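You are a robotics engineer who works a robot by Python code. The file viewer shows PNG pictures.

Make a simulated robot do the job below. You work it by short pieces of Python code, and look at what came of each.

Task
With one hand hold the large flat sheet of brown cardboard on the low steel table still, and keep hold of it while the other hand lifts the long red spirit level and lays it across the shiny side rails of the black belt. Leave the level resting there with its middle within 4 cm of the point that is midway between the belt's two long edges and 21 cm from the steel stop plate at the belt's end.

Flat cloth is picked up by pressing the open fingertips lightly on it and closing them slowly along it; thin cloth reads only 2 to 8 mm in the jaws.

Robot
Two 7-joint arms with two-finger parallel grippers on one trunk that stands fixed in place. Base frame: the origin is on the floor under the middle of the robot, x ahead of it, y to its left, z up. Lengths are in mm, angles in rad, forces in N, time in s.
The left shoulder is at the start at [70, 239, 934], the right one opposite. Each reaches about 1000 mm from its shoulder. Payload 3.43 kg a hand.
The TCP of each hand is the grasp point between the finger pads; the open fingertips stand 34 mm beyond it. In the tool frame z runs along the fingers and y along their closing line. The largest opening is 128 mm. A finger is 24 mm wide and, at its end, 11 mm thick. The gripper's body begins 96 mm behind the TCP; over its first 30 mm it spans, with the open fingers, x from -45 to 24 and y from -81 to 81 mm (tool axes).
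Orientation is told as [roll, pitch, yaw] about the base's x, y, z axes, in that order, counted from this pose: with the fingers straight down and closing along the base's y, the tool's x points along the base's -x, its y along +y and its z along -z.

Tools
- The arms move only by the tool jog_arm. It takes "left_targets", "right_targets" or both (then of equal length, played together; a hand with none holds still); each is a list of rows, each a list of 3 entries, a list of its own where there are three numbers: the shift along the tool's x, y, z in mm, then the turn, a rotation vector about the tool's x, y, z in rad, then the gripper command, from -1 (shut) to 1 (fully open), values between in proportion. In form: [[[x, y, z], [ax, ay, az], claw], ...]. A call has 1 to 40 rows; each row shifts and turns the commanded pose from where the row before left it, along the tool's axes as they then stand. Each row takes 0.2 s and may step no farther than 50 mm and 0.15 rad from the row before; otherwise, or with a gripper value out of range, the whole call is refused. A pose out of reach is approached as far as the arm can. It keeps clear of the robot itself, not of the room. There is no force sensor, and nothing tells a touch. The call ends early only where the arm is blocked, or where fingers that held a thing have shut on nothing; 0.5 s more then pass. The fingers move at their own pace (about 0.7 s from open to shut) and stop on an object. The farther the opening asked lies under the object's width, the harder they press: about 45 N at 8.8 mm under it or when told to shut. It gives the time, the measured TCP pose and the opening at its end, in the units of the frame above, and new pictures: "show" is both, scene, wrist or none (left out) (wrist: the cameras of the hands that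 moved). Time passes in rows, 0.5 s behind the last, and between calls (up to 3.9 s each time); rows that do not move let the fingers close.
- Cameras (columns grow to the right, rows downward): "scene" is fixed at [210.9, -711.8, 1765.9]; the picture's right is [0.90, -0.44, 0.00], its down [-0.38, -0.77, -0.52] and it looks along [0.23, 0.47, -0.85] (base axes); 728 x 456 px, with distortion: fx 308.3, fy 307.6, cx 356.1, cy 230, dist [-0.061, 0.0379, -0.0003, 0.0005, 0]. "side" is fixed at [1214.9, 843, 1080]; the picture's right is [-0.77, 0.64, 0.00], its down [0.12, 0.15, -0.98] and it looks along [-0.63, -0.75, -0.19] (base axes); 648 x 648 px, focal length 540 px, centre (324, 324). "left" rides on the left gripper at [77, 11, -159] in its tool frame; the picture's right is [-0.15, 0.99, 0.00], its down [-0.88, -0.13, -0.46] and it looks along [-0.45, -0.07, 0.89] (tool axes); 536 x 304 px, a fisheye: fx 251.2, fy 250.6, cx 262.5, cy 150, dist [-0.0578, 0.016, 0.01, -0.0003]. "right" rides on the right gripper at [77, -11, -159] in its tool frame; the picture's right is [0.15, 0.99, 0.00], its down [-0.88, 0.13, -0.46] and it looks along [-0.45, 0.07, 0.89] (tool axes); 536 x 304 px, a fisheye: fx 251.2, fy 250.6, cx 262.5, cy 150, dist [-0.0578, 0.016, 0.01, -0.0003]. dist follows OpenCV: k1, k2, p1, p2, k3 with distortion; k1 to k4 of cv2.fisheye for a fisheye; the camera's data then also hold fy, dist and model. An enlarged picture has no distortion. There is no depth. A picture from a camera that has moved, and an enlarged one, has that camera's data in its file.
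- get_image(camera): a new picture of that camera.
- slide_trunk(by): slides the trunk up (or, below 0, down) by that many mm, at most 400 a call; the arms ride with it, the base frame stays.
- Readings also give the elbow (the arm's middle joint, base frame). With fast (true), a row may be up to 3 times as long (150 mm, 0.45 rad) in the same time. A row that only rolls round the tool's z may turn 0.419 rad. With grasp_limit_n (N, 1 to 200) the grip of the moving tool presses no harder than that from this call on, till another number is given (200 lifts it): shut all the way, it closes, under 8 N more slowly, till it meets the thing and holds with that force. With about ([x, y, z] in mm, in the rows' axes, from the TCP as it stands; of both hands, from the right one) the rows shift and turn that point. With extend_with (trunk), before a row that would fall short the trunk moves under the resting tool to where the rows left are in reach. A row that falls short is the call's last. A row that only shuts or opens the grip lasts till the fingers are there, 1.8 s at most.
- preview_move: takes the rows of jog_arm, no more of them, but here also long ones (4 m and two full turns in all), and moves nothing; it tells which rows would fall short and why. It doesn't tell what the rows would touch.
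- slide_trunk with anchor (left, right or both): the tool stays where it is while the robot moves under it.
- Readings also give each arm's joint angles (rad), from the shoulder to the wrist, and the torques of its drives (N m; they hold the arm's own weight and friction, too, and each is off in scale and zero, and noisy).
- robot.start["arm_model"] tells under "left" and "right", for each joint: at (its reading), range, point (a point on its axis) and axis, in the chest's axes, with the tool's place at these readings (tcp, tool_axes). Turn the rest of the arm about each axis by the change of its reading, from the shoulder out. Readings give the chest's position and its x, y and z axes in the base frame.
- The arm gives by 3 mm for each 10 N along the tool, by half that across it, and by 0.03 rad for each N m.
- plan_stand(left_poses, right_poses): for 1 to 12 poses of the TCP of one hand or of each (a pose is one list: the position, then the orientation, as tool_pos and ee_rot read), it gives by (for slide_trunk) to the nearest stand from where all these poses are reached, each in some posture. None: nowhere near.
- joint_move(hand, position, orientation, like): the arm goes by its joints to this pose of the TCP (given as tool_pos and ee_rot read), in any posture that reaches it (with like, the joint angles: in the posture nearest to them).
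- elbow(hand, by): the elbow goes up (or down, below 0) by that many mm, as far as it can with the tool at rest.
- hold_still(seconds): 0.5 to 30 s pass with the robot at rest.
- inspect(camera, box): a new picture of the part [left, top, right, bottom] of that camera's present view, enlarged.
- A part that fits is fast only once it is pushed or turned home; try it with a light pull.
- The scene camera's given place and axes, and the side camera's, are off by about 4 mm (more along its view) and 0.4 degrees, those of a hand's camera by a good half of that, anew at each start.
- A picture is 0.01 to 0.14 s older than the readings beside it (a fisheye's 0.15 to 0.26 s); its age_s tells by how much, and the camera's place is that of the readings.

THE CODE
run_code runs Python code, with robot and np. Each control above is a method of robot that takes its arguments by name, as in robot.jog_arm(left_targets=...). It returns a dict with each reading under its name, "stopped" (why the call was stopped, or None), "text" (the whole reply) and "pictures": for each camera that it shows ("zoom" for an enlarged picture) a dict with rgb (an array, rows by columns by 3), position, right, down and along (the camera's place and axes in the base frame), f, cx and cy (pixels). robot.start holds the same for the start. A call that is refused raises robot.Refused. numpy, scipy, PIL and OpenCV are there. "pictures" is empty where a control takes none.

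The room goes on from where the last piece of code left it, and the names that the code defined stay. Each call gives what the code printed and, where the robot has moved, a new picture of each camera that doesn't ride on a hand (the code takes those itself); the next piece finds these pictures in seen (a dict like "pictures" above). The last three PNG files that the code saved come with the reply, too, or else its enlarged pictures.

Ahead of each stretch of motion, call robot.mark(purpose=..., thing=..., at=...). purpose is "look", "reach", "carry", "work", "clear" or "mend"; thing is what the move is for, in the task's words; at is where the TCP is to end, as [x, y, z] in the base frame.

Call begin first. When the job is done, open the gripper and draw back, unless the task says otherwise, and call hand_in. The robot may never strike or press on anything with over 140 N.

Request:
begin()

```text
The code runs in /workdir/runs/start0.
time: 0.0
left_tool_pos: [577.1, 11.0, 1099.9]
left_ee_rot: [0.001, 0.002, 0.001]
left_gripper_width: 128.2
left_joint angles: [2.176, 0.143, -1.426, 1.115, 2.051, -2.009, 1.126]
left_joint torques: [25.58, 2.8, 9.7, -1.34, 0.06, -0.14, -0.14]
left_elbow: [421.0, 269.9, 1183.4]
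right_tool_pos: [409.9, -428.6, 1107.6]
right_ee_rot: [0.001, 0.002, 0.001]
right_gripper_width: 128.2
right_joint angles: [-0.082, 2.264, 0.627, 1.682, -0.782, 1.885, -2.641]
right_joint torques: [11.42, 16.6, 6.13, -6.27, -0.07, 0.22, -0.07]
right_elbow: [119.4, -558.8, 1219.8]
trunk travel left (down, up): [-414.0, 526.0]
chest position: [3.2, -0.7, 933.1]
chest axes: [[1.0, 0.0, -0.0033], [0.0, 1.0, 0.0016], [0.0033, -0.0016, 1.0]]
at 0 s; pictures: scene, side
```

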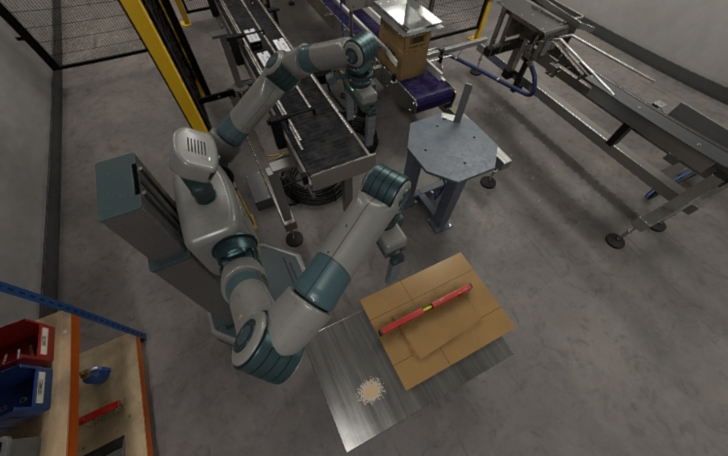

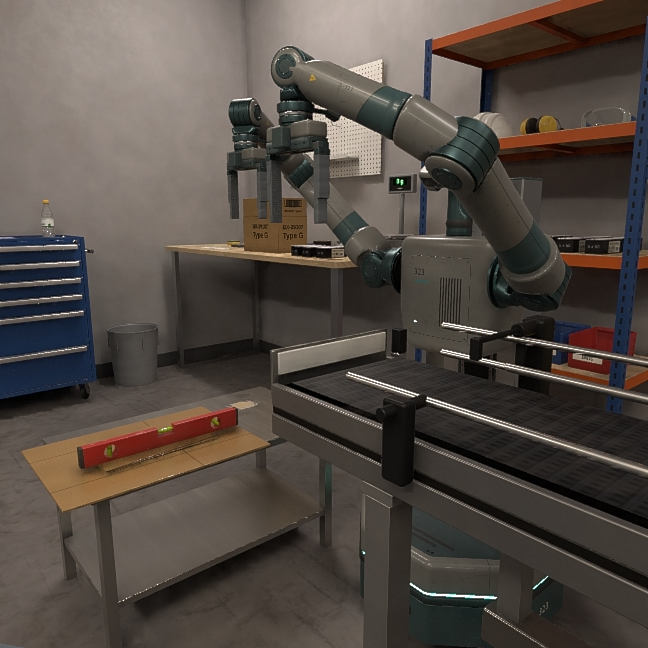

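```python
print(robot.start.keys())
print(robot.start['arm_model'])
from PIL import Image
import cv2
for k,v in robot.start['pictures'].items():
    print(k,{a:b for a,b in v.items() if a!='rgb'})
z1=robot.inspect(camera='scene',box=[340,230,540,410])
z2=robot.inspect(camera='side',box=[10,370,290,540])
z3=robot.inspect(camera='scene',box=[220,40,420,220])
for z in (z1,z2,z3): print({a:b for a,b in z['pictures']['zoom'].items() if a!='rgb'}, z['pictures']['zoom']['rgb'].shape)
```

```text
dict_keys(['stopped', 'text', 'time', 'left_tool_pos', 'left_ee_rot', 'left_gripper_width', 'left_joint angles', 'left_joint torques', 'left_elbow', 'right_tool_pos', 'right_ee_rot', 'right_gripper_width', 'right_joint angles', 'right_joint torques', 'right_elbow', 'trunk travel left (down, up)', 'chest position', 'chest axes', 'pictures', 'arm_model'])
{'left': {'at': [2.17625, 0.14312, -1.42646, 1.11596, 2.05006, -2.0094, 1.12644], 'range': [[-1.15192, 2.96706], [-0.40143, 2.56563], [-2.56563, 2.56563], [0.03491, 2.51327], [-2.86234, 2.86234], [-2.00713, 2.00713], [-3.00197, 3.00197]], 'point': [[67.0, 164.7, 0.3], [67.0, 240.9, 0.2], [171.3, 259.3, 72.9], [415.9, 270.4, 249.1], [480.9, 200.7, 309.0], [569.4, 13.8, 407.0], [569.8, 13.7, 352.0]], 'axis': [[0.0, -1.0, 0.0016], [-0.5718, 0.0013, 0.8204], [-0.812, -0.1434, -0.5658], [0.5827, -0.1436, -0.7999], [-0.3869, 0.8166, -0.4284], [-0.9029, -0.4299, -0.0042], [-0.0055, 0.0019, 1.0]], 'slides': [False, False, False, False, False, False, False], 'tcp': [570.8, 13.3, 171.0], 'tool_axes': [[-1.0, 0.0, -0.0055], [0.0, 1.0, -0.0019], [0.0055, -0.0019, -1.0]]}, 'right': {'at': [-0.08221, 2.26352, 0.62622, 1.6818, -0.78278, 1.88426, -2.64051], 'range': [[-1.15192, 2.96706], [-0.40143, 2.56563], [-2.56563, 2.56563], [0.03491, 2.51327], [-2.86234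, 2.86234], [-2.00713, 2.00713], [-3.00197, 3.00197]], 'point': [[67.0, -161.8, 0.8], [67.0, -238.0, 0.9], [73.4, -336.8, 82.9], [116.0, -555.0, 286.7], [210.4, -529.3, 342.4], [400.9, -424.5, 413.9], [401.2, -424.6, 358.9]], 'axis': [[0.0, -1.0, 0.0016], [-0.9969, 0.0001, 0.0789], [0.0504, -0.7686, 0.6378], [-0.5351, 0.5184, 0.667], [0.8325, 0.4577, 0.3121], [-0.4806, 0.8769, -0.0042], [0.0055, -0.0018, -1.0]], 'slides': [False, False, False, False, False, False, False], 'tcp': [402.2, -424.9, 177.9], 'tool_axes': [[-1.0, -0.0002, -0.0055], [-0.0002, 1.0, -0.0018], [0.0055, -0.0018, -1.0]]}}
scene {'position': array([ 210.9, -711.8, 1765.9]), 'right': array([ 0.8963, -0.4434,  0.    ]), 'down': array([-0.3785, -0.7652, -0.5208]), 'along': array([ 0.2309,  0.4668, -0.8537]), 'f': 308.3, 'cx': 356.1, 'cy': 230.0, 'fy': 307.6, 'dist': array([-0.061 ,  0.0379, -0.0003,  0.0005,  0.    ]), 'model': 'radial', 'age_s': 0.066}
right {'position': array([ 333.7, -440.3, 1266.8]), 'right': array([-0.1448,  0.9895,  0.0029]), 'down': array([0.8824, 0.1278, 0.4529]), 'along': array([ 0.4478,  0.0681, -0.8916]), 'f': 251.2, 'cx': 262.5, 'cy': 150.0, 'fy': 250.6, 'dist': array([-0.0578,  0.016 ,  0.01  , -0.0003]), 'model': 'fisheye', 'age_s': 0.219}
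left {'position': array([ 499.8,   21.2, 1260.3]), 'right': array([0.1454, 0.9893, 0.0014]), 'down': array([ 0.8805, -0.1301,  0.4559]), 'along': array([ 0.4512, -0.0651, -0.8901]), 'f': 251.2, 'cx': 262.5, 'cy': 150.0, 'fy': 250.6, 'dist': array([-0.0578,  0.016 ,  0.01  , -0.0003]), 'model': 'fisheye', 'age_s': 0.186}
side {'position': array([1214.9,  843. , 1080. ]), 'right': array([-0.7663,  0.6425,  0.    ]), 'down': array([ 0.1246,  0.1486, -0.981 ]), 'along': array([-0.6303, -0.7517, -0.194 ]), 'f': 539.9, 'cx': 324.0, 'cy': 324.0, 'age_s': 0.098}
{'position': array([ 210.9, -711.8, 1765.9]), 'right': array([ 0.8963, -0.4434,  0.    ]), 'down': array([-0.3785, -0.7652, -0.5208]), 'along': array([ 0.2309,  0.4668, -0.8537]), 'f': 755.8, 'cx': 153.2, 'cy': -0.1, 'age_s': 0.066} (453, 728, 3)
{'position': array([1214.9,  843. , 1080. ]), 'right': array([-0.7663,  0.6425,  0.    ]), 'down': array([ 0.1246,  0.1486, -0.981 ]), 'along': array([-0.6303, -0.7517, -0.194 ]), 'f': 1249.6, 'cx': 726.7, 'cy': 20.8, 'age_s': 0.098} (648, 648, 3)
{'position': array([ 210.9, -711.8, 1765.9]), 'right': array([ 0.8963, -0.4434,  0.    ]), 'down': array([-0.3785, -0.7652, -0.5208]), 'along': array([ 0.2309,  0.4668, -0.8537]), 'f': 756.1, 'cx': 455.1, 'cy': 478.0, 'age_s': 0.066} (453, 728, 3)
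at 0 s; pictures: 002_zoom.png, 003_zoom.png, 004_zoom.png
```

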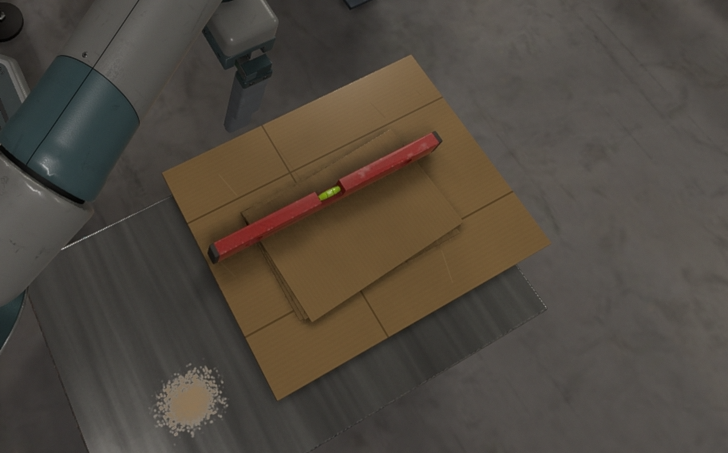

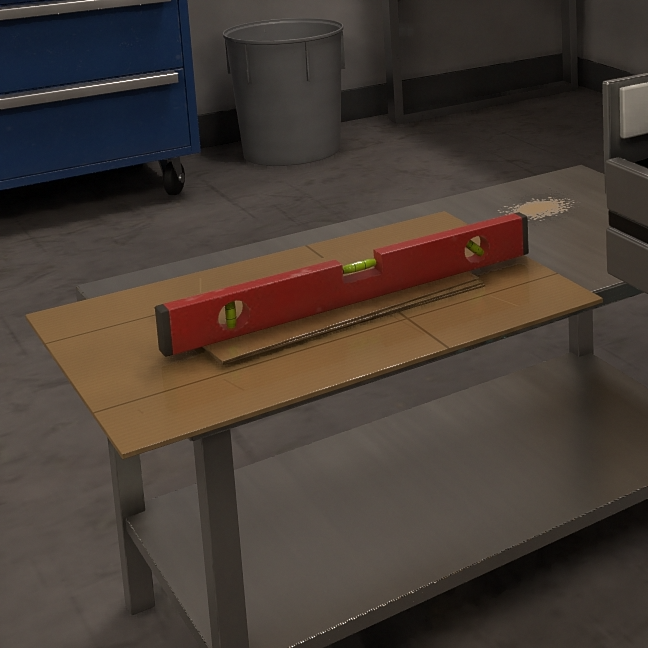

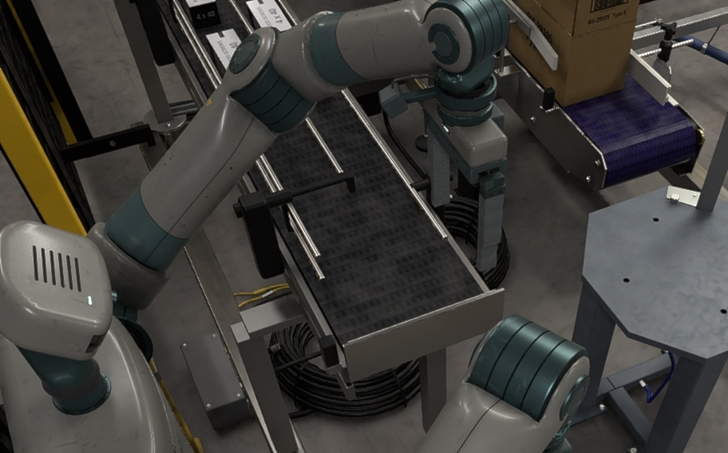

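```python
P={}
P['z1']=z1['pictures']['zoom'];P['z2']=z2['pictures']['zoom'];P['z3']=z3['pictures']['zoom']
for k in ('left','right'):
    Image.fromarray(robot.start['pictures'][k]['rgb']).resize((1072,608),Image.LANCZOS).save(k+'.png')
z4=robot.inspect(camera='side',box=[260,280,560,520]);P['z4']=z4['pictures']['zoom']
Image.fromarray(P['z4']['rgb']).save('z4.png')
print({a:b for a,b in P['z4'].items() if a!='rgb'})
```

```text
{'position': array([1214.9,  843. , 1080. ]), 'right': array([-0.7663,  0.6425,  0.    ]), 'down': array([ 0.1246,  0.1486, -0.981 ]), 'along': array([-0.6303, -0.7517, -0.194 ]), 'f': 1166.3, 'cx': 138.2, 'cy': 159.8, 'age_s': 0.098}
at 0 s; pictures: left.png, right.png, z4.png
```

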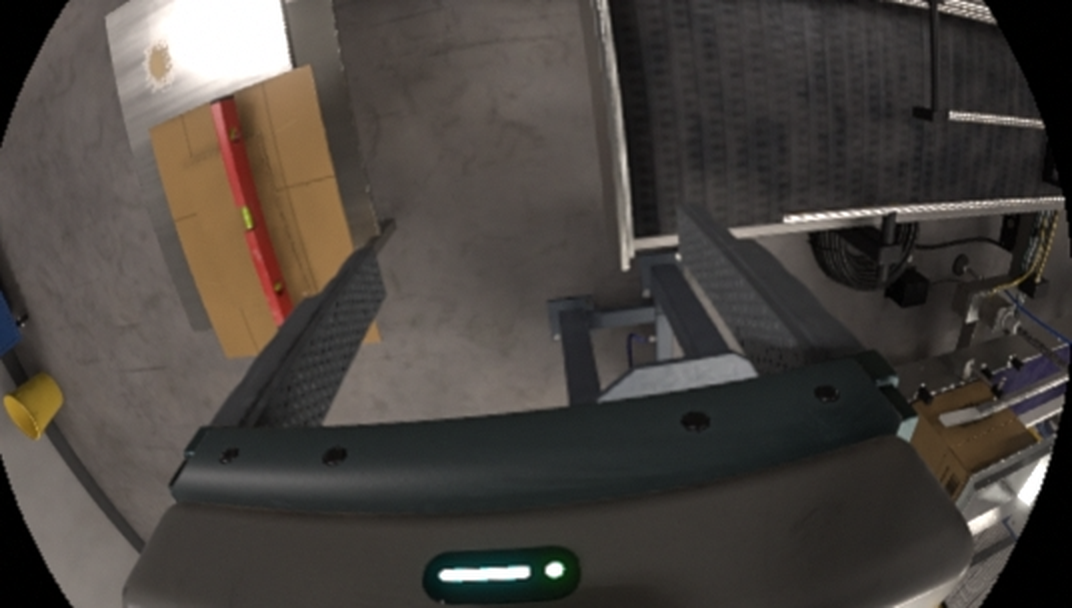

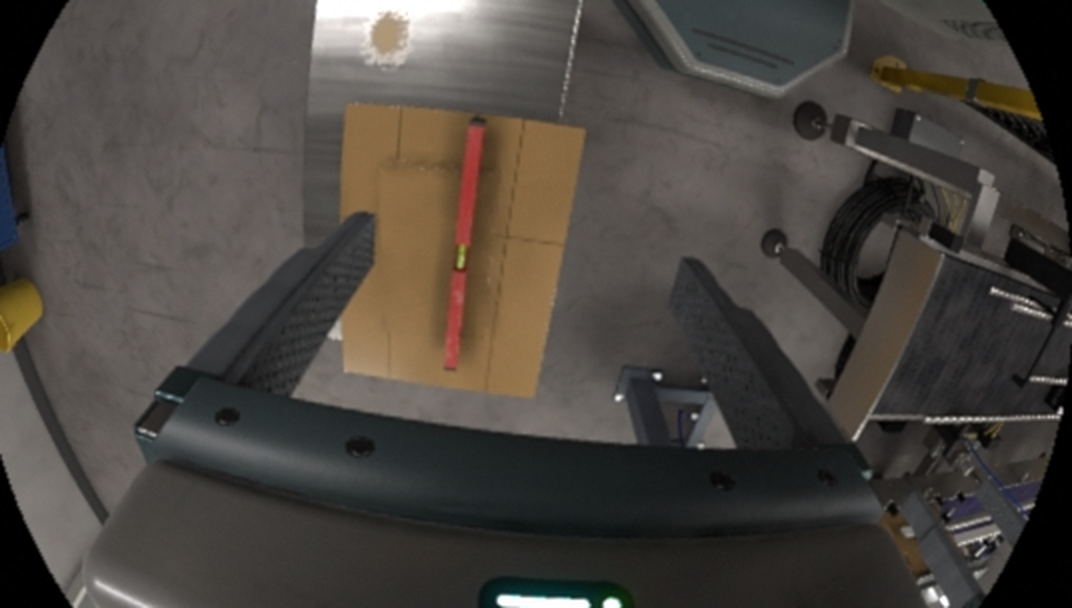

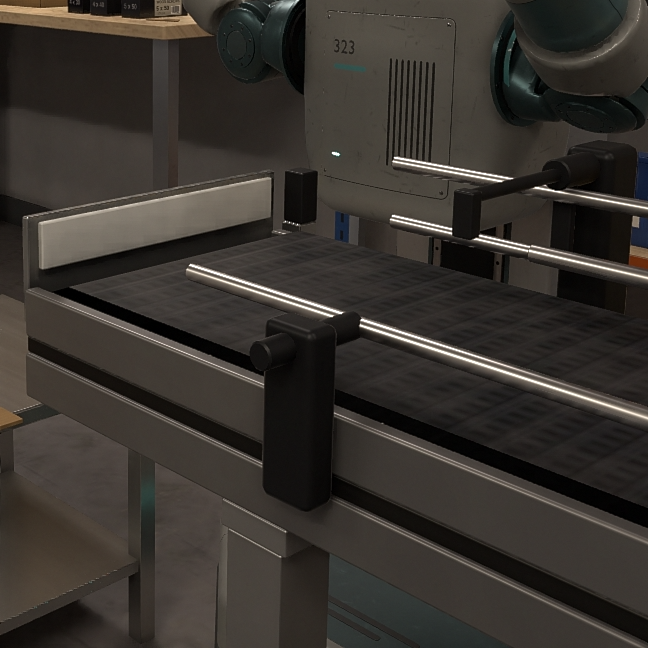

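```python
def ray(p,u,v):
    fy=p.get('fy',p['f'])
    if p.get('model')=='fisheye':
        K=np.array([[p['f'],0,p['cx']],[0,fy,p['cy']],[0,0,1.]])
        x,y=cv2.fisheye.undistortPoints(np.array([[[u,v]]],float),K,np.array(p['dist'],float))[0,0]
    elif p.get('model')=='radial':
        K=np.array([[p['f'],0,p['cx']],[0,fy,p['cy']],[0,0,1.]])
        x,y=cv2.undistortPoints(np.array([[[u,v]]],float),K,np.array(p['dist'],float))[0,0]
    else:
        x=(u-p['cx'])/p['f'];y=(v-p['cy'])/fy
    d=x*np.array(p['right'])+y*np.array(p['down'])+np.array(p['along'])
    return np.array(p['position'],float),d/np.linalg.norm(d)
def tri(*obs):
    A=np.zeros((3,3));b=np.zeros(3);rs=[ray(*o) for o in obs]
    for o,d in rs:
        M=np.eye(3)-np.outer(d,d);A+=M;b+=M@o
    X=np.linalg.solve(A,b)
    return X.round(1),[round(float(np.linalg.norm(np.cross(X-o,d))),1) for o,d in rs]
def onz(p,u,v,z):
    o,d=ray(p,u,v);return (o+d*(z-o[2])/d[2]).round(1)
def proj(p,X):
    X=np.array(X,float)-p['position'];c=np.array([X@p['right'],X@p['down'],X@p['along']])
    fy=p.get('fy',p['f']);K=np.array([[p['f'],0,p['cx']],[0,fy,p['cy']],[0,0,1.]])
    if p.get('model')=='fisheye':
        return cv2.fisheye.projectPoints(c.reshape(1,1,3),np.zeros(3),np.zeros(3),K,np.array(p['dist'],float))[0].ravel()
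    if p.get('model')=='radial':
        return cv2.projectPoints(c.reshape(1,1,3),np.zeros(3),np.zeros(3),K,np.array(p['dist'],float))[0].ravel()
    return np.array([p['f']*c[0]/c[2]+p['cx'],fy*c[1]/c[2]+p['cy']])
def zoom(name,cam,box):
    P[name]=robot.inspect(camera=cam,box=box)['pictures']['zoom']
    Image.fromarray(P[name]['rgb']).save(name+'.png');print(name,P[name]['rgb'].shape,P[name]['f'])
zoom('a','scene',[270,100,390,200])
zoom('b','side',[400,300,560,400])
zoom('c','side',[260,320,420,440])
```

```text
a (453, 728, 3) 1371.5
b (648, 648, 3) 2186.8
c (648, 648, 3) 2186.8
at 0 s; pictures: a.png, b.png, c.png
```

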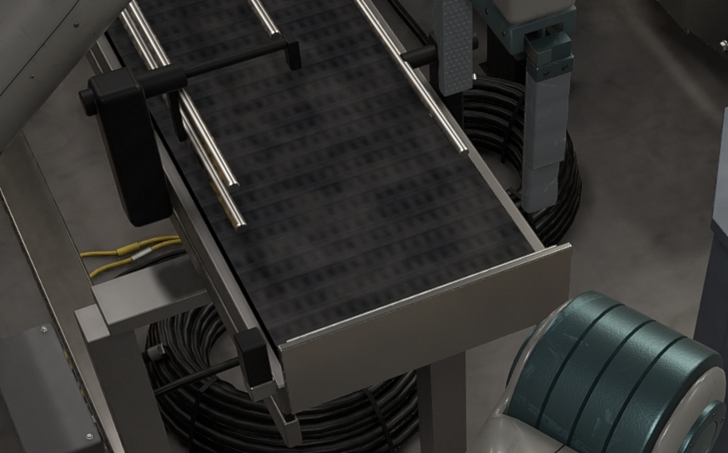

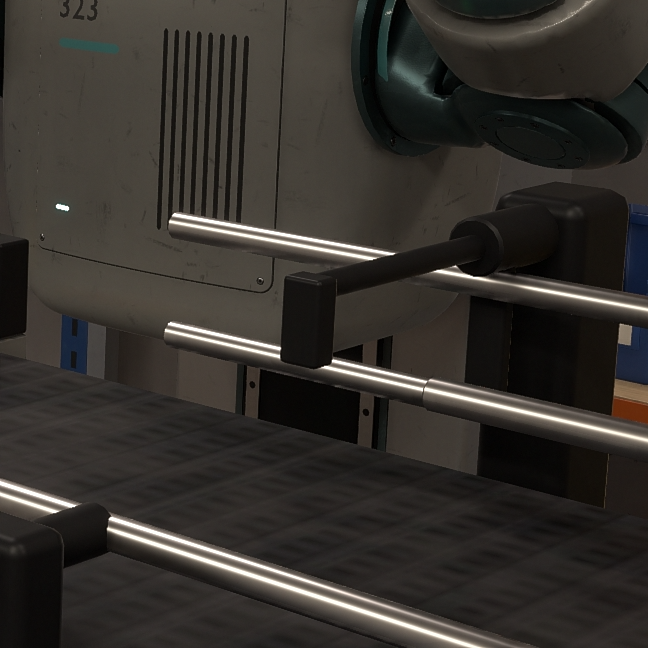

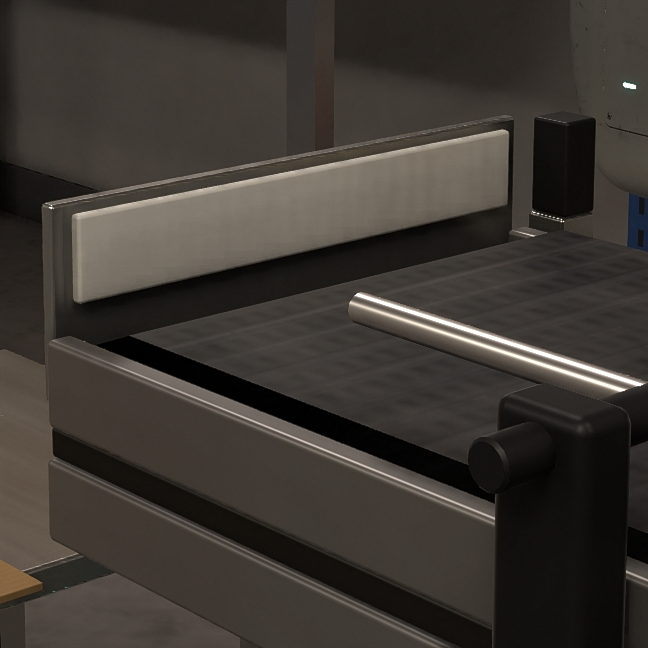

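```python
a,b,c=P['a'],P['b'],P['c']
L0=robot.start['pictures']['left'];R0=robot.start['pictures']['right']
print('near upper rail end',tri((a,235,187),(b,173,225)))
print('near lower rail end',tri((a,241,227),(b,169,334)))
print('far rail end',tri((a,464,151),(c,355,308)), tri((a,464,151),(c,355,308),(L0,785/2,219/2)))
print('mid rail end',tri((a,276,35),(b,428,394)),tri((a,276,35),(b,428,394),(L0,949/2,117/2)))
print('plate top far',tri((a,570,244),(c,47,205)))
print('plate top near',tri((a,280,347),(c,510,117)))
print('hanging block top',tri((a,292,44),(b,310,276)))
print('near bracket top',tri((a,112,80),(b,565,190)))
print('sensor top',tri((a,250,338),(c,565,117)))
z1p,z2p=P['z1'],P['z2']
print('sheet corner +x +y',tri((z1p,412,55),(z2p,123,456)))
print('sheet corner +x -y',tri((z1p,550,243),(z2p,26,314)))
print('sheet corner -x +y',tri((z1p,164,173),(z2p,602,299)))
print('sheet corner -x -y',tri((z1p,278,400),(z2p,446,211)))
print('level +x top',tri((z1p,438,134),(z2p,160,305)))
print('level -x top',tri((z1p,210,249),(z2p,523,213)))
print('vial',tri((z1p,329,193),(z2p,358,267)))
zoom('d','scene',[370,275,490,345])
zoom('e','side',[60,425,140,485])
zoom('f','side',[180,390,260,450])
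```

```text
near upper rail end (array([436.2, 249.3, 888.8]), [1.1, 1.1])
near lower rail end (array([435.2, 249.9, 839.1]), [2.0, 2.0])
far rail end (array([669. , 251.2, 839.2]), [1.5, 1.5]) (array([666.6, 252.2, 839. ]), [1.4, 3.9, 4.9])
mid rail end (array([554.8, 450.2, 875.7]), [0.9, 0.9]) (array([552.5, 449.6, 876.1]), [1.8, 2.0, 2.8])
plate top far (array([695.9,  83.5, 851.7]), [1.1, 1.1])
plate top near (array([409.4,  84.6, 852.9]), [1.3, 1.3])
hanging block top (array([551.1, 395.4, 905.7]), [2.0, 2.0])
near bracket top (array([376.6, 399.7, 919.2]), [1.4, 1.4])
sensor top (array([389.7, 104.8, 853.6]), [1.7, 1.7])
sheet corner +x +y (array([ 961.7, -331.6,  456.5]), [1.4, 1.4])
sheet corner +x -y (array([ 959.8, -729.1,  457.5]), [5.7, 5.7])
sheet corner -x +y (array([ 423.4, -330.6,  461.1]), [2.3, 2.3])
sheet corner -x -y (array([ 420.8, -727.1,  461.4]), [4.1, 4.1])
level +x top (array([ 873.3, -497.7,  523.8]), [3.8, 3.8])
level -x top (array([ 426.6, -495.6,  524.4]), [6.5, 6.5])
vial (array([ 651.7, -499.2,  508.2]), [4.3, 4.3])
d (453, 728, 3) 1837.6
e (648, 648, 3) 4373.5
f (648, 648, 3) 4373.5
at 0 s; pictures: d.png, e.png, f.png
```

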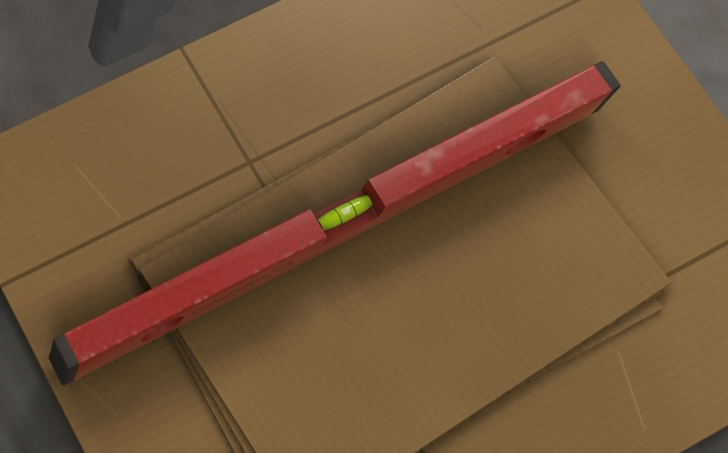

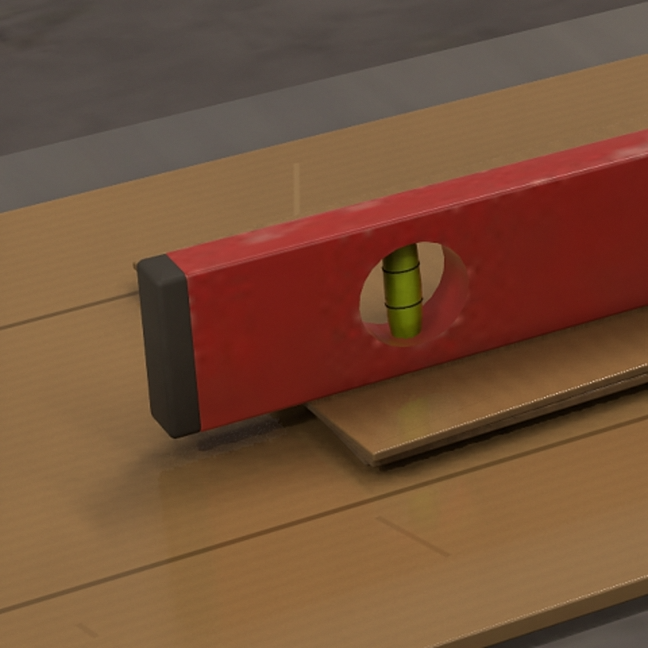

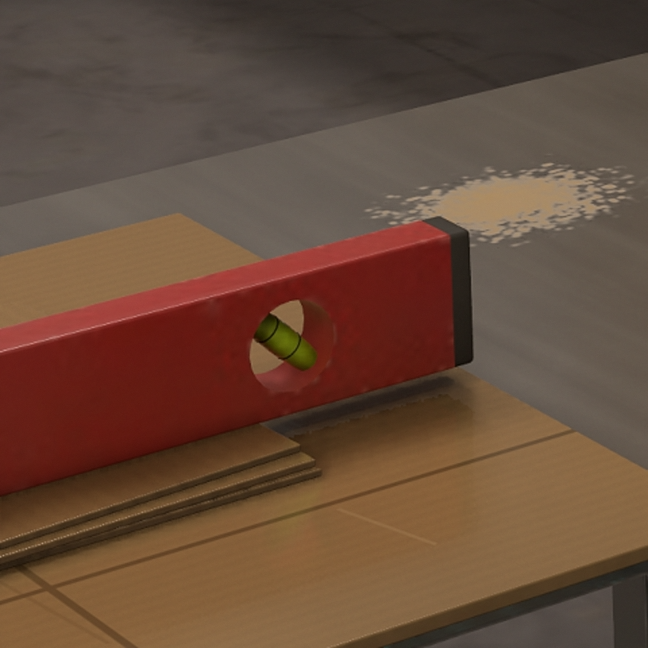

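```python
zoom('g','side',[150,370,350,570])
zoom('h','scene',[290,260,410,350])
zoom('i','scene',[220,130,380,260])
```

```text
g (648, 648, 3) 1749.4
h (453, 728, 3) 1527.4
i (453, 728, 3) 1057.4
at 0 s; pictures: g.png, h.png, i.png
```

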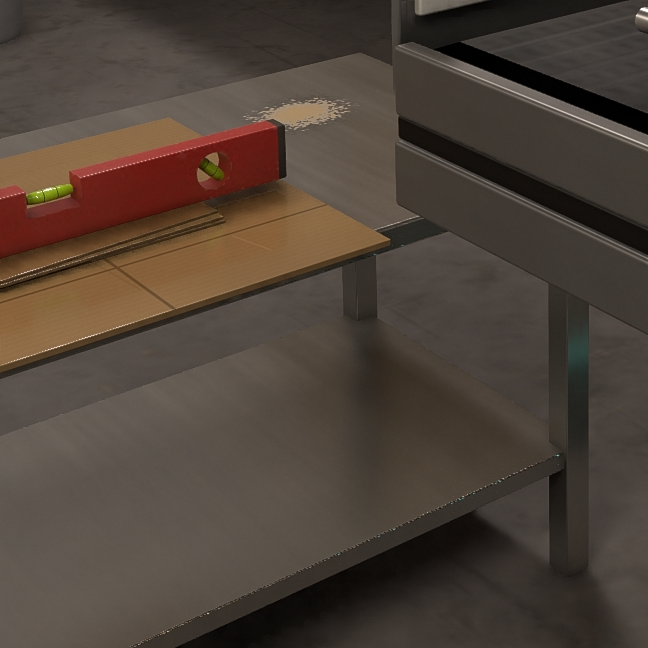

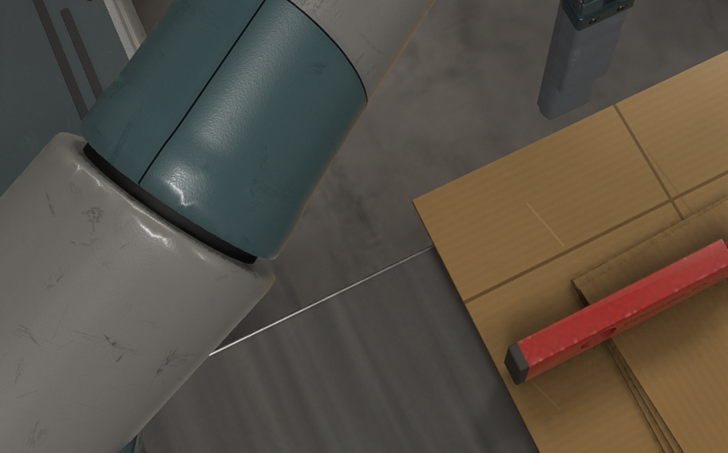

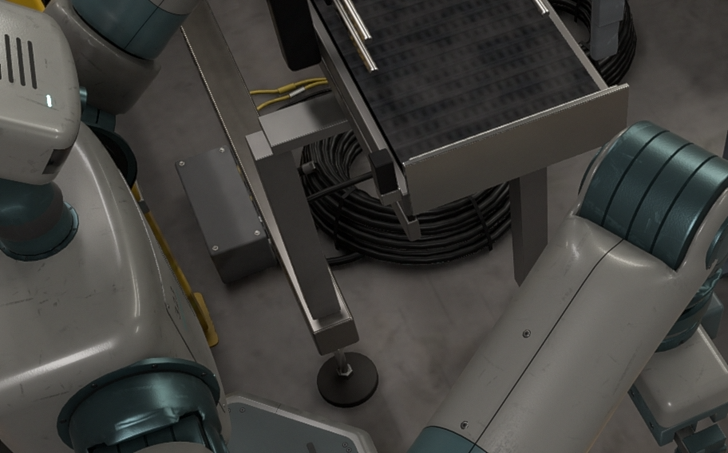

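```python
zoom('j','right',[140,20,330,210])
zoom('k','left',[50,0,230,190])
zoom('l','left',[280,0,536,160])
```

```text
j (536, 536, 3) 580.0
k (536, 536, 3) 395.0
l (536, 536, 3) 125.0
at 0 s; pictures: j.png, k.png, l.png
```

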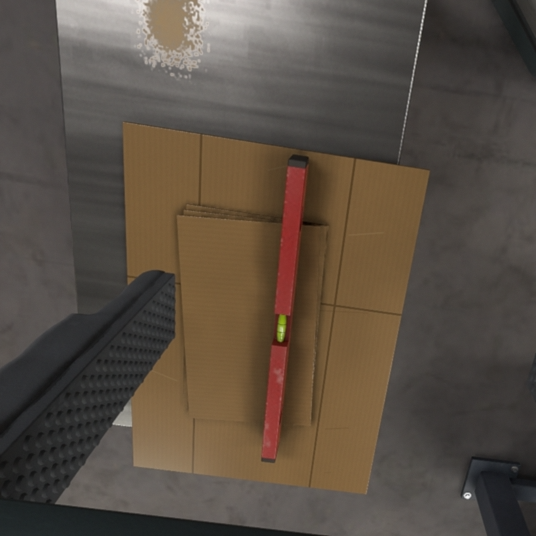

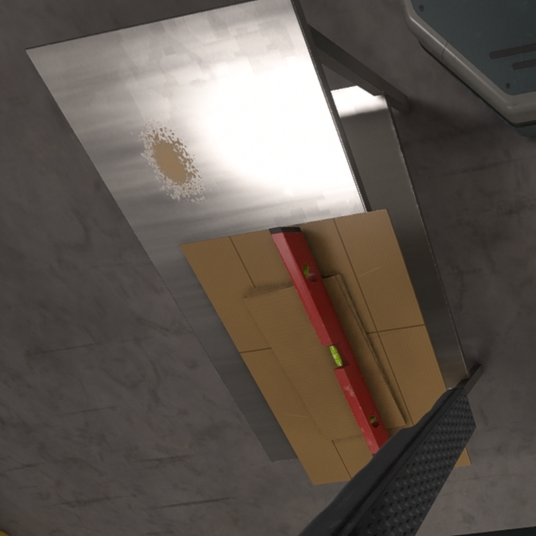

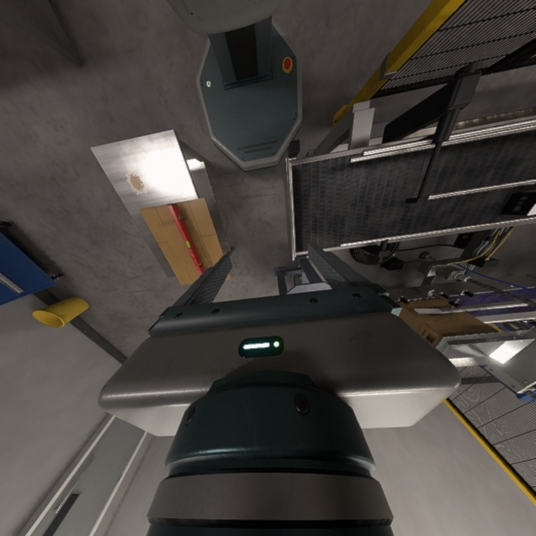

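```python
g,h,i_,j,k,l=[P[n] for n in 'ghijkl'];d,e,f=[P[n] for n in 'def']
print('sheet -x+y',tri((g,390,240),(h,413,201),(j,429,170),(k,386,209)))
print('sheet -x-y',tri((f,179,213),(z1p,278,400),(j,123,123),(k,180,244)))
print('sheet +x+y',tri((z2p,123,455),(z1p,412,55),(j,367,494),(k,471,465)))
print('sheet +x-y',tri((z2p,26,314),(z1p,550,243),(j,134,466),(k,313,484)))
for z in (455,):
    print('table edge',onz(h,433,246,z),onz(h,211,354,z),onz(j,399,164,z),onz(j,427,0,z),onz(g,374,230,z),onz(k,362,212,z),onz(k,291,0,z))
print('level -x top +y corner',tri((d,62,333),(f,469,232),(j,309,158)))
print('level -x top mid',tri((d,57,346),(f,454,224),(j,299,157)))
print('level +x top mid',tri((d,612,73),(e,150,270),(j,268,461)))
print('belt leg top',tri((i_,258,145),(l,362,104)))
print('table corner',onz(k,26,49,455))
zoom('m','left',[300,0,480,130])
zoom('n','right',[370,20,536,230])
zoom('o','side',[340,420,648,648])
```

```text
sheet -x+y (array([ 420.2, -328.3,  460.5]), [5.6, 1.6, 1.1, 3.3])
sheet -x-y (array([ 420.1, -725.6,  459. ]), [8.0, 2.6, 0.9, 5.5])
sheet +x+y (array([ 960.7, -328.8,  456.9]), [3.6, 2.5, 3.1, 3.2])
sheet +x-y (array([ 958.6, -727.8,  456.4]), [7.6, 3.8, 2.2, 4.1])
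table edge [ 416.9 -370.1  455. ] [ 208.8 -369.1  455. ] [ 418.7 -367.3  455. ] [ 234.1 -367.2  455. ] [ 415.2 -370.3  455. ] [ 415.5 -372.2  455. ] [ 141.1 -365.4  455. ]
level -x top +y corner (array([ 427.7, -485.2,  522.2]), [2.4, 5.4, 7.6])
level -x top mid (array([ 425.5, -494.7,  522.6]), [4.2, 7.8, 4.3])
level +x top mid (array([ 874.3, -499. ,  518.8]), [2.5, 4.7, 2.6])
belt leg top (array([277.8, 340.2, 699.2]), [2.4, 2.4])
table corner [ 133.2 -792.3  455. ]
m (536, 536, 3) 380.6
n (536, 536, 3) 125.0
o (648, 648, 3) 1136.0
at 0 s; pictures: m.png, n.png, o.png
```

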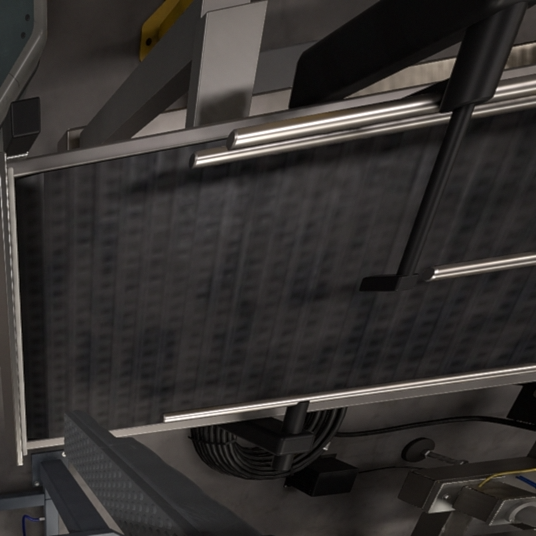

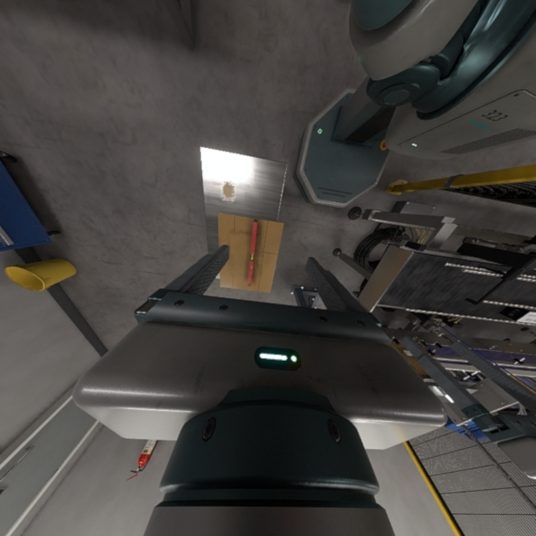

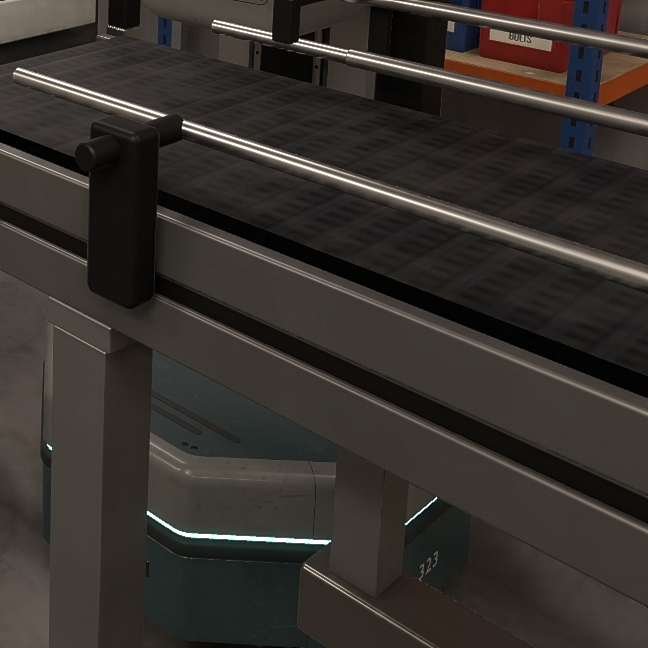

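```python
from scipy.spatial.transform import Rotation as Rot
from scipy.optimize import least_squares
m=P['m']
print('near upper',tri((a,235,187),(b,173,225),(m,232,141)))
print('near lower',tri((a,241,227),(b,169,334),(m,194,161)))
print('far',tri((a,464,151),(c,355,308),(m,164,419)))
print('mid',tri((a,276,35),(b,428,394),(m,432,274)))
print('far bracket',onz(m,300,405,839),onz(m,280,472,839),onz(m,262,432,852),onz(m,312,445,852))
print('block',onz(m,385,283,905),onz(m,420,283,905))
print('belt corner',tri((c,130,335),(m,29,441)))
print('frame corner top',tri((c,54,342),(m,27,452)))
R_0=np.diag([-1.,1,-1])
def rpy2R(r): return Rot.from_euler('xyz',r).as_matrix()@R_0
def R2rpy(R): return Rot.from_matrix(R@R_0.T).as_euler('xyz')
AM=robot.start['arm_model']
CH=np.array(robot.start['chest position']);CA=np.array(robot.start['chest axes']).T
def fk(hand,q,ch=None,ca=None,full=False):
    ch=CH if ch is None else ch; ca=CA if ca is None else ca
    M=AM[hand];R=np.eye(3);t=np.zeros(3);pts=[];axs=[]
    for n in range(7):
        p=np.array(M['point'][n]);ax=np.array(M['axis'][n]);ax=ax/np.linalg.norm(ax)
        pts.append(ca@(R@p+t)+ch);axs.append(ca@R@ax)
        Rn=Rot.from_rotvec(ax*(q[n]-M['at'][n])).as_matrix()
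        t=t+R@(p-Rn@p);R=R@Rn
    pos=ca@(R@np.array(M['tcp'])+t)+ch;Rt=ca@R@np.array(M['tool_axes']).T
    return (pos,Rt,np.array(pts),np.array(axs)) if full else (pos,Rt)
def ik(hand,pos,R,q0,ch=None,w=0.01,extra=None):
    lo,hi=np.array(AM[hand]['range']).T
    q0=np.clip(q0,lo+1e-4,hi-1e-4)
    def res(q):
        p,Rt,pts,_=fk(hand,q,ch,full=True)
        r=np.r_[p-pos,300*Rot.from_matrix(Rt@R.T).as_rotvec(),w*(q-q0)]
        return r if extra is None else np.r_[r,extra(q,pts)]
    s=least_squares(res,q0,bounds=(lo,hi),max_nfev=60)
    return s.x,np.linalg.norm(s.fun[:6])
for hnd in ('left','right'):
    p,Rt,pts,_=fk(hnd,robot.start[hnd+'_joint angles'],full=True);print(p.round(1),R2rpy(Rt).round(3),pts[3].round(0))
for y in (297,280,265):
  for pitch in (-0.3,-0.5,-0.7):
    for roll in (0,0.1):
        r=robot.plan_stand(right_poses=[[552,y,905,roll,pitch,0]])
        print(y,pitch,roll,r['text'][:200])
```

```text
near upper (array([434. , 248.7, 889.6]), [1.5, 2.5, 3.0])
near lower (array([433.4, 249.7, 839.7]), [1.4, 3.3, 2.7])
far (array([666.5, 251.3, 838.9]), [1.6, 3.4, 4.2])
mid (array([551.3, 449.2, 876.1]), [2.9, 2.4, 4.0])
far bracket [668.2 401.6 839. ] [751.4 400.5 839. ] [688.9 356.2 852. ] [713.4 416.3 852. ]
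block [545.3 383.  905. ] [549.5 411.6 905. ]
belt corner (array([679.3, 110.1, 797.2]), [4.8, 4.8])
frame corner top (array([702.6, 102. , 795. ]), [4.3, 4.3])
[ 574.6   12.1 1102.3] [-0.002 -0.001 -0.   ] [ 420.  269. 1181.]
[ 405.7 -425.5 1109.3] [-0.    -0.002  0.002] [ 120. -556. 1219.]
297 -0.3 0 by: 200.0
297 -0.3 0.1 by: 200.0
297 -0.5 0 by: 100.0
297 -0.5 0.1 by: 100.0
297 -0.7 0 by: 100.0
297 -0.7 0.1 by: 100.0
280 -0.3 0 by: 200.0
280 -0.3 0.1 by: 200.0
280 -0.5 0 by: 100.0
280 -0.5 0.1 by: 100.0
280 -0.7 0 by: 100.0
280 -0.7 0.1 by: 100.0
265 -0.3 0 by: 200.0
265 -0.3 0.1 by: 200.0
265 -0.5 0 by: 100.0
265 -0.5 0.1 by: 100.0
265 -0.7 0 by: 100.0
265 -0.7 0.1 by: 100.0
at 0 s; pictures: scene, side
```

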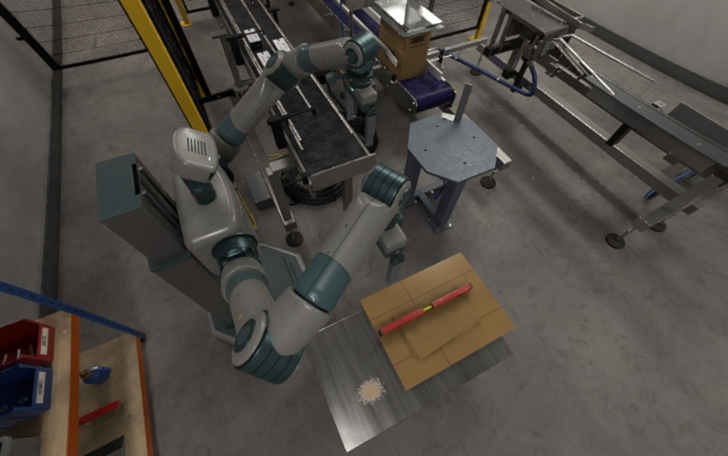

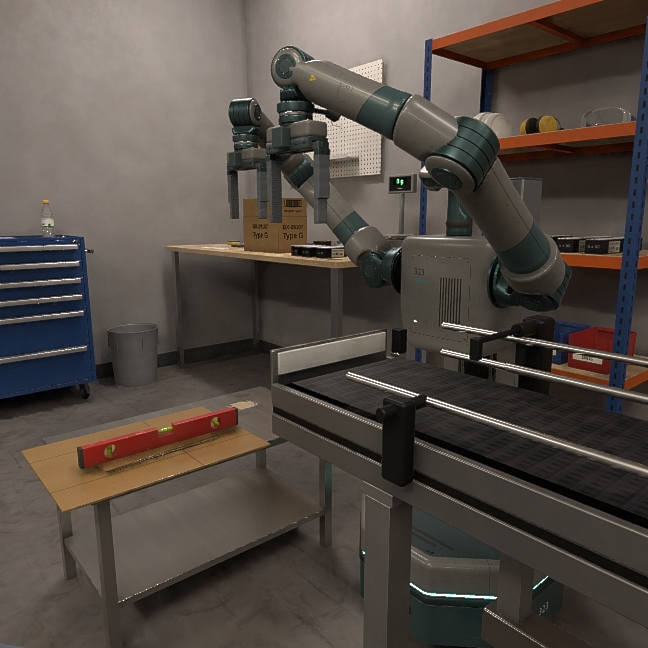

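```python
import time
rng=np.random.default_rng(0)
def sols(hand,pos,R,dz,n=12):
    lo,hi=np.array(AM[hand]['range']).T;out=[]
    for _ in range(n):
        q,er=ik(hand,np.array(pos,float),R,rng.uniform(lo,hi),CH+[0,0,dz])
        if er<1: out.append(q)
    return out
def margin(hand,q):
    lo,hi=np.array(AM[hand]['range']).T;return np.minimum(q-lo,hi-q)
t0=time.time()
S=sols('right',[552,290,905],rpy2R([0,-0.5,0]),100)
for q in S: print(q.round(2),fk('right',q,CH+[0,0,100],full=True)[2][[3,5]].round(0).tolist())
print(time.time()-t0)
for y in (297,280):
  for pitch in (-0.5,-0.7,-0.9):
    for yaw in (0,0.1,0.2):
        r=robot.plan_stand(right_poses=[[552,y,905,0,pitch,yaw]])
        print(y,pitch,yaw,r['text'][:200])
```

```text
[ 1.81 -0.38 -1.6   1.31  1.31 -1.58  1.69] [[445.0, -48.0, 1122.0], [439.0, 290.0, 1112.0]]
[ 1.78 -0.38 -1.57  1.31 -1.86  1.61 -1.46] [[447.0, -48.0, 1112.0], [439.0, 290.0, 1112.0]]
[ 1.75 -0.38 -1.54  1.31 -1.9   1.64 -1.47] [[449.0, -48.0, 1103.0], [439.0, 290.0, 1112.0]]
[ 1.8  -0.38 -1.59  1.31 -1.84  1.58 -1.45] [[445.0, -48.0, 1120.0], [439.0, 290.0, 1112.0]]
[ 1.76 -0.38 -1.55  1.31  1.26 -1.62  1.68] [[448.0, -48.0, 1108.0], [439.0, 290.0, 1112.0]]
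0.9771032333374023
297 -0.5 0 by: 100.0
297 -0.5 0.1 by: 100.0
297 -0.5 0.2 by: 100.0
297 -0.7 0 by: 100.0
297 -0.7 0.1 by: 100.0
297 -0.7 0.2 by: 100.0
297 -0.9 0 by: None
297 -0.9 0.1 by: 100.0
297 -0.9 0.2 by: 100.0
280 -0.5 0 by: 100.0
280 -0.5 0.1 by: 100.0
280 -0.5 0.2 by: 100.0
280 -0.7 0 by: 100.0
280 -0.7 0.1 by: 100.0
280 -0.7 0.2 by: 100.0
280 -0.9 0 by: 100.0
280 -0.9 0.1 by: 100.0
280 -0.9 0.2 by: 100.0
at 0 s; pictures: scene, side
```

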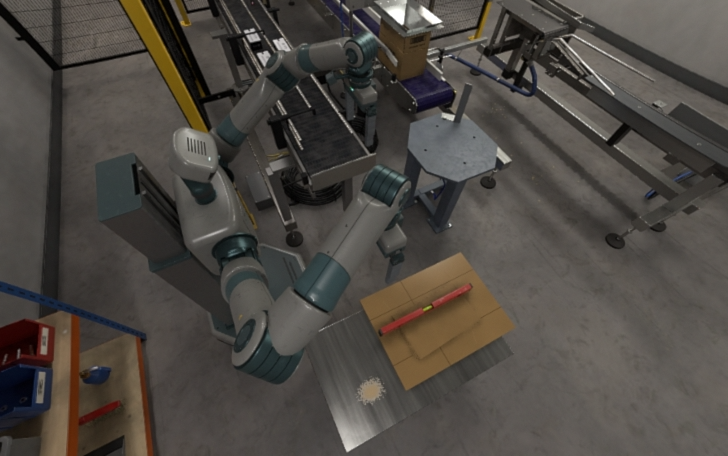

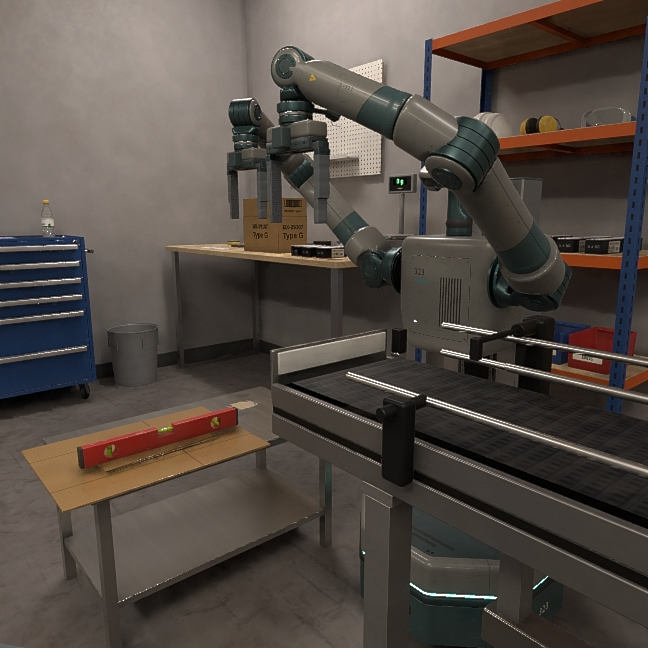

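```python
BOX={'belt':([400,78,712],[705,1500,800]),'plate':([405,76,740],[700,95,855]),'sensor':([375,88,690],[405,122,857]),
 'nbr':([355,375,740],[440,425,922]),'nrail':([427,248,830],[442,1500,897]),'leg':([250,300,100],[420,375,712]),'beam':([240,250,100],[330,1500,300]),
 'table':([130,-795,0],[900,-368,457]),'rod':([430,380,865],[562,415,912]),'fbr':([690,372,740],[755,428,858])}
def dbox(p,bx):
    lo,hi=np.array(bx[0]),np.array(bx[1]);return np.linalg.norm(np.maximum(0,np.maximum(lo-p,p-hi)),axis=-1)
def spheres(hand,q,ch=None):
    p,R,pts,ax=fk(hand,q,ch,full=True);S=[]
    for t in np.linspace(0,1,12): S.append(np.r_[pts[1]+(pts[3]-pts[1])*t,68])
    for t in np.linspace(0,1,10): S.append(np.r_[pts[3]+(pts[5]-pts[3])*t,68-12*t])
    for zz in (-190,-150): S.append(np.r_[p+R@[0,0,zz],50])
    for yy in (-55,0,55): S.append(np.r_[p+R@[-10,yy,-120],42])
    S.append(np.r_[p+R@[77,0,-165],35])
    return np.array(S)
def envclear(hand,q,ch=None):
    S=spheres(hand,q,ch);r={k:(dbox(S[:,:3],v)-S[:,3]).min() for k,v in BOX.items()};k=min(r,key=r.get);return k,round(r[k])
def pinchR(psi,s):
    z=np.array([np.sin(psi),-np.cos(psi),0]);y=np.array([0,0,s*1.]);return np.c_[np.cross(y,z),y,z]
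for dz in (0,):
  for psi in (0.2,0.5):
    for s in (1,-1):
        R=pinchR(psi,s);pos=np.array([480,-352,458])-34*R[:,2]
        print('dz',dz,'psi',psi,'s',s,R2rpy(R).round(2),robot.plan_stand(left_poses=[list(pos)+list(R2rpy(R))],right_poses=[[552,290,905,0,-0.5,0]])['text'])
        for q in sols('left',pos,R,dz,8):
            print('  ',q.round(2),fk('left',q,CH+[0,0,dz],full=True)[2][[3,5]].round(0).tolist(),envclear('left',q,CH+[0,0,dz]))
```

```text
dz 0 psi 0.2 s 1 [ 1.57  0.   -2.94] by: None
   [ 0.09 -0.4  -0.32  1.16  1.35 -0.94  2.92] [[137.0, 63.0, 548.0], [426.0, -87.0, 458.0]] ('table', 123)
   [ 0.53 -0.01 -1.36  1.16 -0.12  0.31 -0.94] [[292.0, 203.0, 567.0], [426.0, -87.0, 458.0]] ('leg', 21)
   [ 0.33 -0.1  -0.98  1.16 -1.04  0.46 -0.34] [[225.0, 172.0, 539.0], [426.0, -87.0, 458.0]] ('leg', 59)
dz 0 psi 0.2 s -1 [-1.57  0.    0.2 ] by: None
   [ 0.37 -0.07 -1.06  1.16  2.25 -0.41 -0.42] [[239.0, 181.0, 543.0], [426.0, -87.0, 458.0]] ('leg', 48)
   [ 0.6  -0.   -1.5   1.15 -2.84 -0.31 -1.26] [[315.0, 207.0, 582.0], [426.0, -87.0, 458.0]] ('leg', 16)
   [ 0.49 -0.02 -1.3   1.15 -0.31  0.32  2.34] [[280.0, 200.0, 561.0], [426.0, -87.0, 458.0]] ('leg', 25)
   [ 0.65 -0.   -1.59  1.15 -2.6  -0.34 -1.43] [[329.0, 207.0, 592.0], [426.0, -87.0, 458.0]] ('leg', 14)
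dz 0 psi 0.5 s 1 [ 1.57  0.   -2.64] by: None
   [ 0.28 -0.07 -1.16  1.27 -2.52 -0.12  1.18] [[199.0, 179.0, 528.0], [351.0, -115.0, 458.0]] ('leg', 63)
   [ 0.42 -0.03 -1.39  1.27 -1.8  -0.28  0.66] [[250.0, 196.0, 546.0], [351.0, -115.0, 458.0]] ('leg', 34)
   [ 0.2  -0.11 -1.02  1.27  2.66 -0.12  2.16] [[170.0, 163.0, 523.0], [351.0, -115.0, 458.0]] ('leg', 89)
   [ 0.15 -0.15 -0.93  1.27  2.2  -0.16  2.54] [[153.0, 152.0, 521.0], [351.0, -115.0, 458.0]] ('leg', 104)
   [ 0.15 -0.15 -0.92  1.27  2.16 -0.17  2.57] [[151.0, 150.0, 521.0], [351.0, -115.0, 458.0]] ('table', 104)
dz 0 psi 0.5 s -1 [-1.57  0.    0.5 ] by: None
   [ 0.32 -0.06 -1.22  1.27 -2.19 -0.16 -2.23] [[214.0, 185.0, 532.0], [351.0, -115.0, 458.0]] ('leg', 52)
   [ 0.42 -0.03 -1.39  1.27 -1.8  -0.29 -2.48] [[251.0, 196.0, 546.0], [351.0, -115.0, 458.0]] ('leg', 33)
   [ 0.27 -0.08 -1.14  1.27 -2.61 -0.12 -1.88] [[197.0, 178.0, 528.0], [351.0, -115.0, 458.0]] ('leg', 65)
   [ 0.51 -0.02 -1.53  1.27  1.51  0.39  0.62] [[279.0, 199.0, 560.0], [350.0, -115.0, 458.0]] ('leg', 26)
   [ 0.03 -0.26 -0.69  1.27  1.69 -0.35 -0.31] [[108.0, 111.0, 526.0], [351.0, -115.0, 458.0]] ('table', 114)
at 0 s; pictures: scene, side
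```

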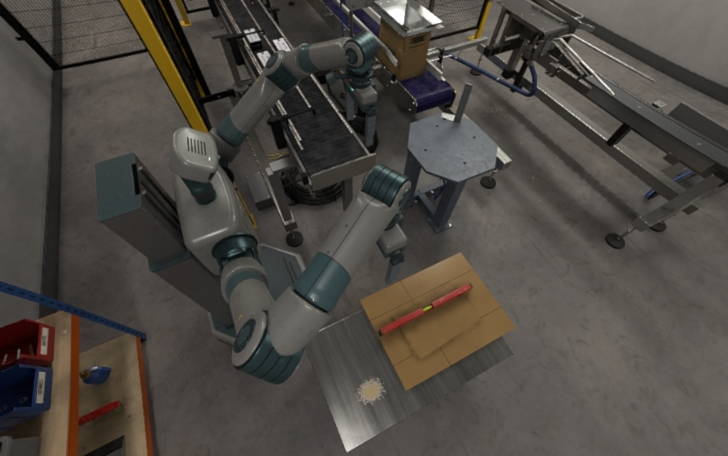

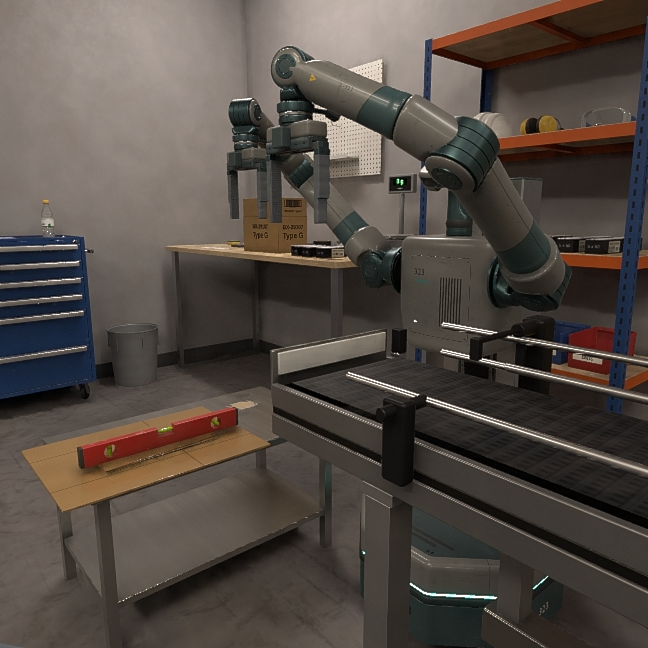

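```python
def ps(**k): return robot.plan_stand(**k)['text']
for psi in (0.2,0.5,0.8):
    for s in (1,-1):
        R=pinchR(psi,s);out=[]
        for dz in (0,50,100,150):
            pos=np.array([480,-352,458-dz])-34*R[:,2]
            out.append(ps(left_poses=[list(pos)+list(R2rpy(R))]))
        print(psi,s,out)
for y in (290,270,240,200):
    print(y,[ (z,ps(right_poses=[[552,y,z,0,-0.5,0]])) for z in (955,905,880,855,830,805,755,705)])
```

```text
0.2 1 ['by: -100.0', 'by: -200.0', 'by: -200.0', 'by: -300.0']
0.2 -1 ['by: -100.0', 'by: -200.0', 'by: -200.0', 'by: -300.0']
0.5 1 ['by: -100.0', 'by: -200.0', 'by: -200.0', 'by: -300.0']
0.5 -1 ['by: -100.0', 'by: -200.0', 'by: -200.0', 'by: -300.0']
0.8 1 ['by: -100.0', 'by: -200.0', 'by: -200.0', 'by: -300.0']
0.8 -1 ['by: -100.0', 'by: -200.0', 'by: -200.0', 'by: -300.0']
290 [(955, 'by: 200.0'), (905, 'by: 100.0'), (880, 'by: 100.0'), (855, 'by: 100.0'), (830, 'by: 100.0'), (805, 'by: 0.0'), (755, 'by: 0.0'), (705, 'by: 0.0')]
270 [(955, 'by: 200.0'), (905, 'by: 100.0'), (880, 'by: 100.0'), (855, 'by: 100.0'), (830, 'by: 100.0'), (805, 'by: 0.0'), (755, 'by: 0.0'), (705, 'by: 0.0')]
240 [(955, 'by: 100.0'), (905, 'by: 100.0'), (880, 'by: 100.0'), (855, 'by: 0.0'), (830, 'by: 0.0'), (805, 'by: 0.0'), (755, 'by: 0.0'), (705, 'by: 0.0')]
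200 [(955, 'by: 100.0'), (905, 'by: 100.0'), (880, 'by: 0.0'), (855, 'by: 0.0'), (830, 'by: 0.0'), (805, 'by: 0.0'), (755, 'by: 0.0'), (705, 'by: 0.0')]
at 0 s; pictures: scene, side
```

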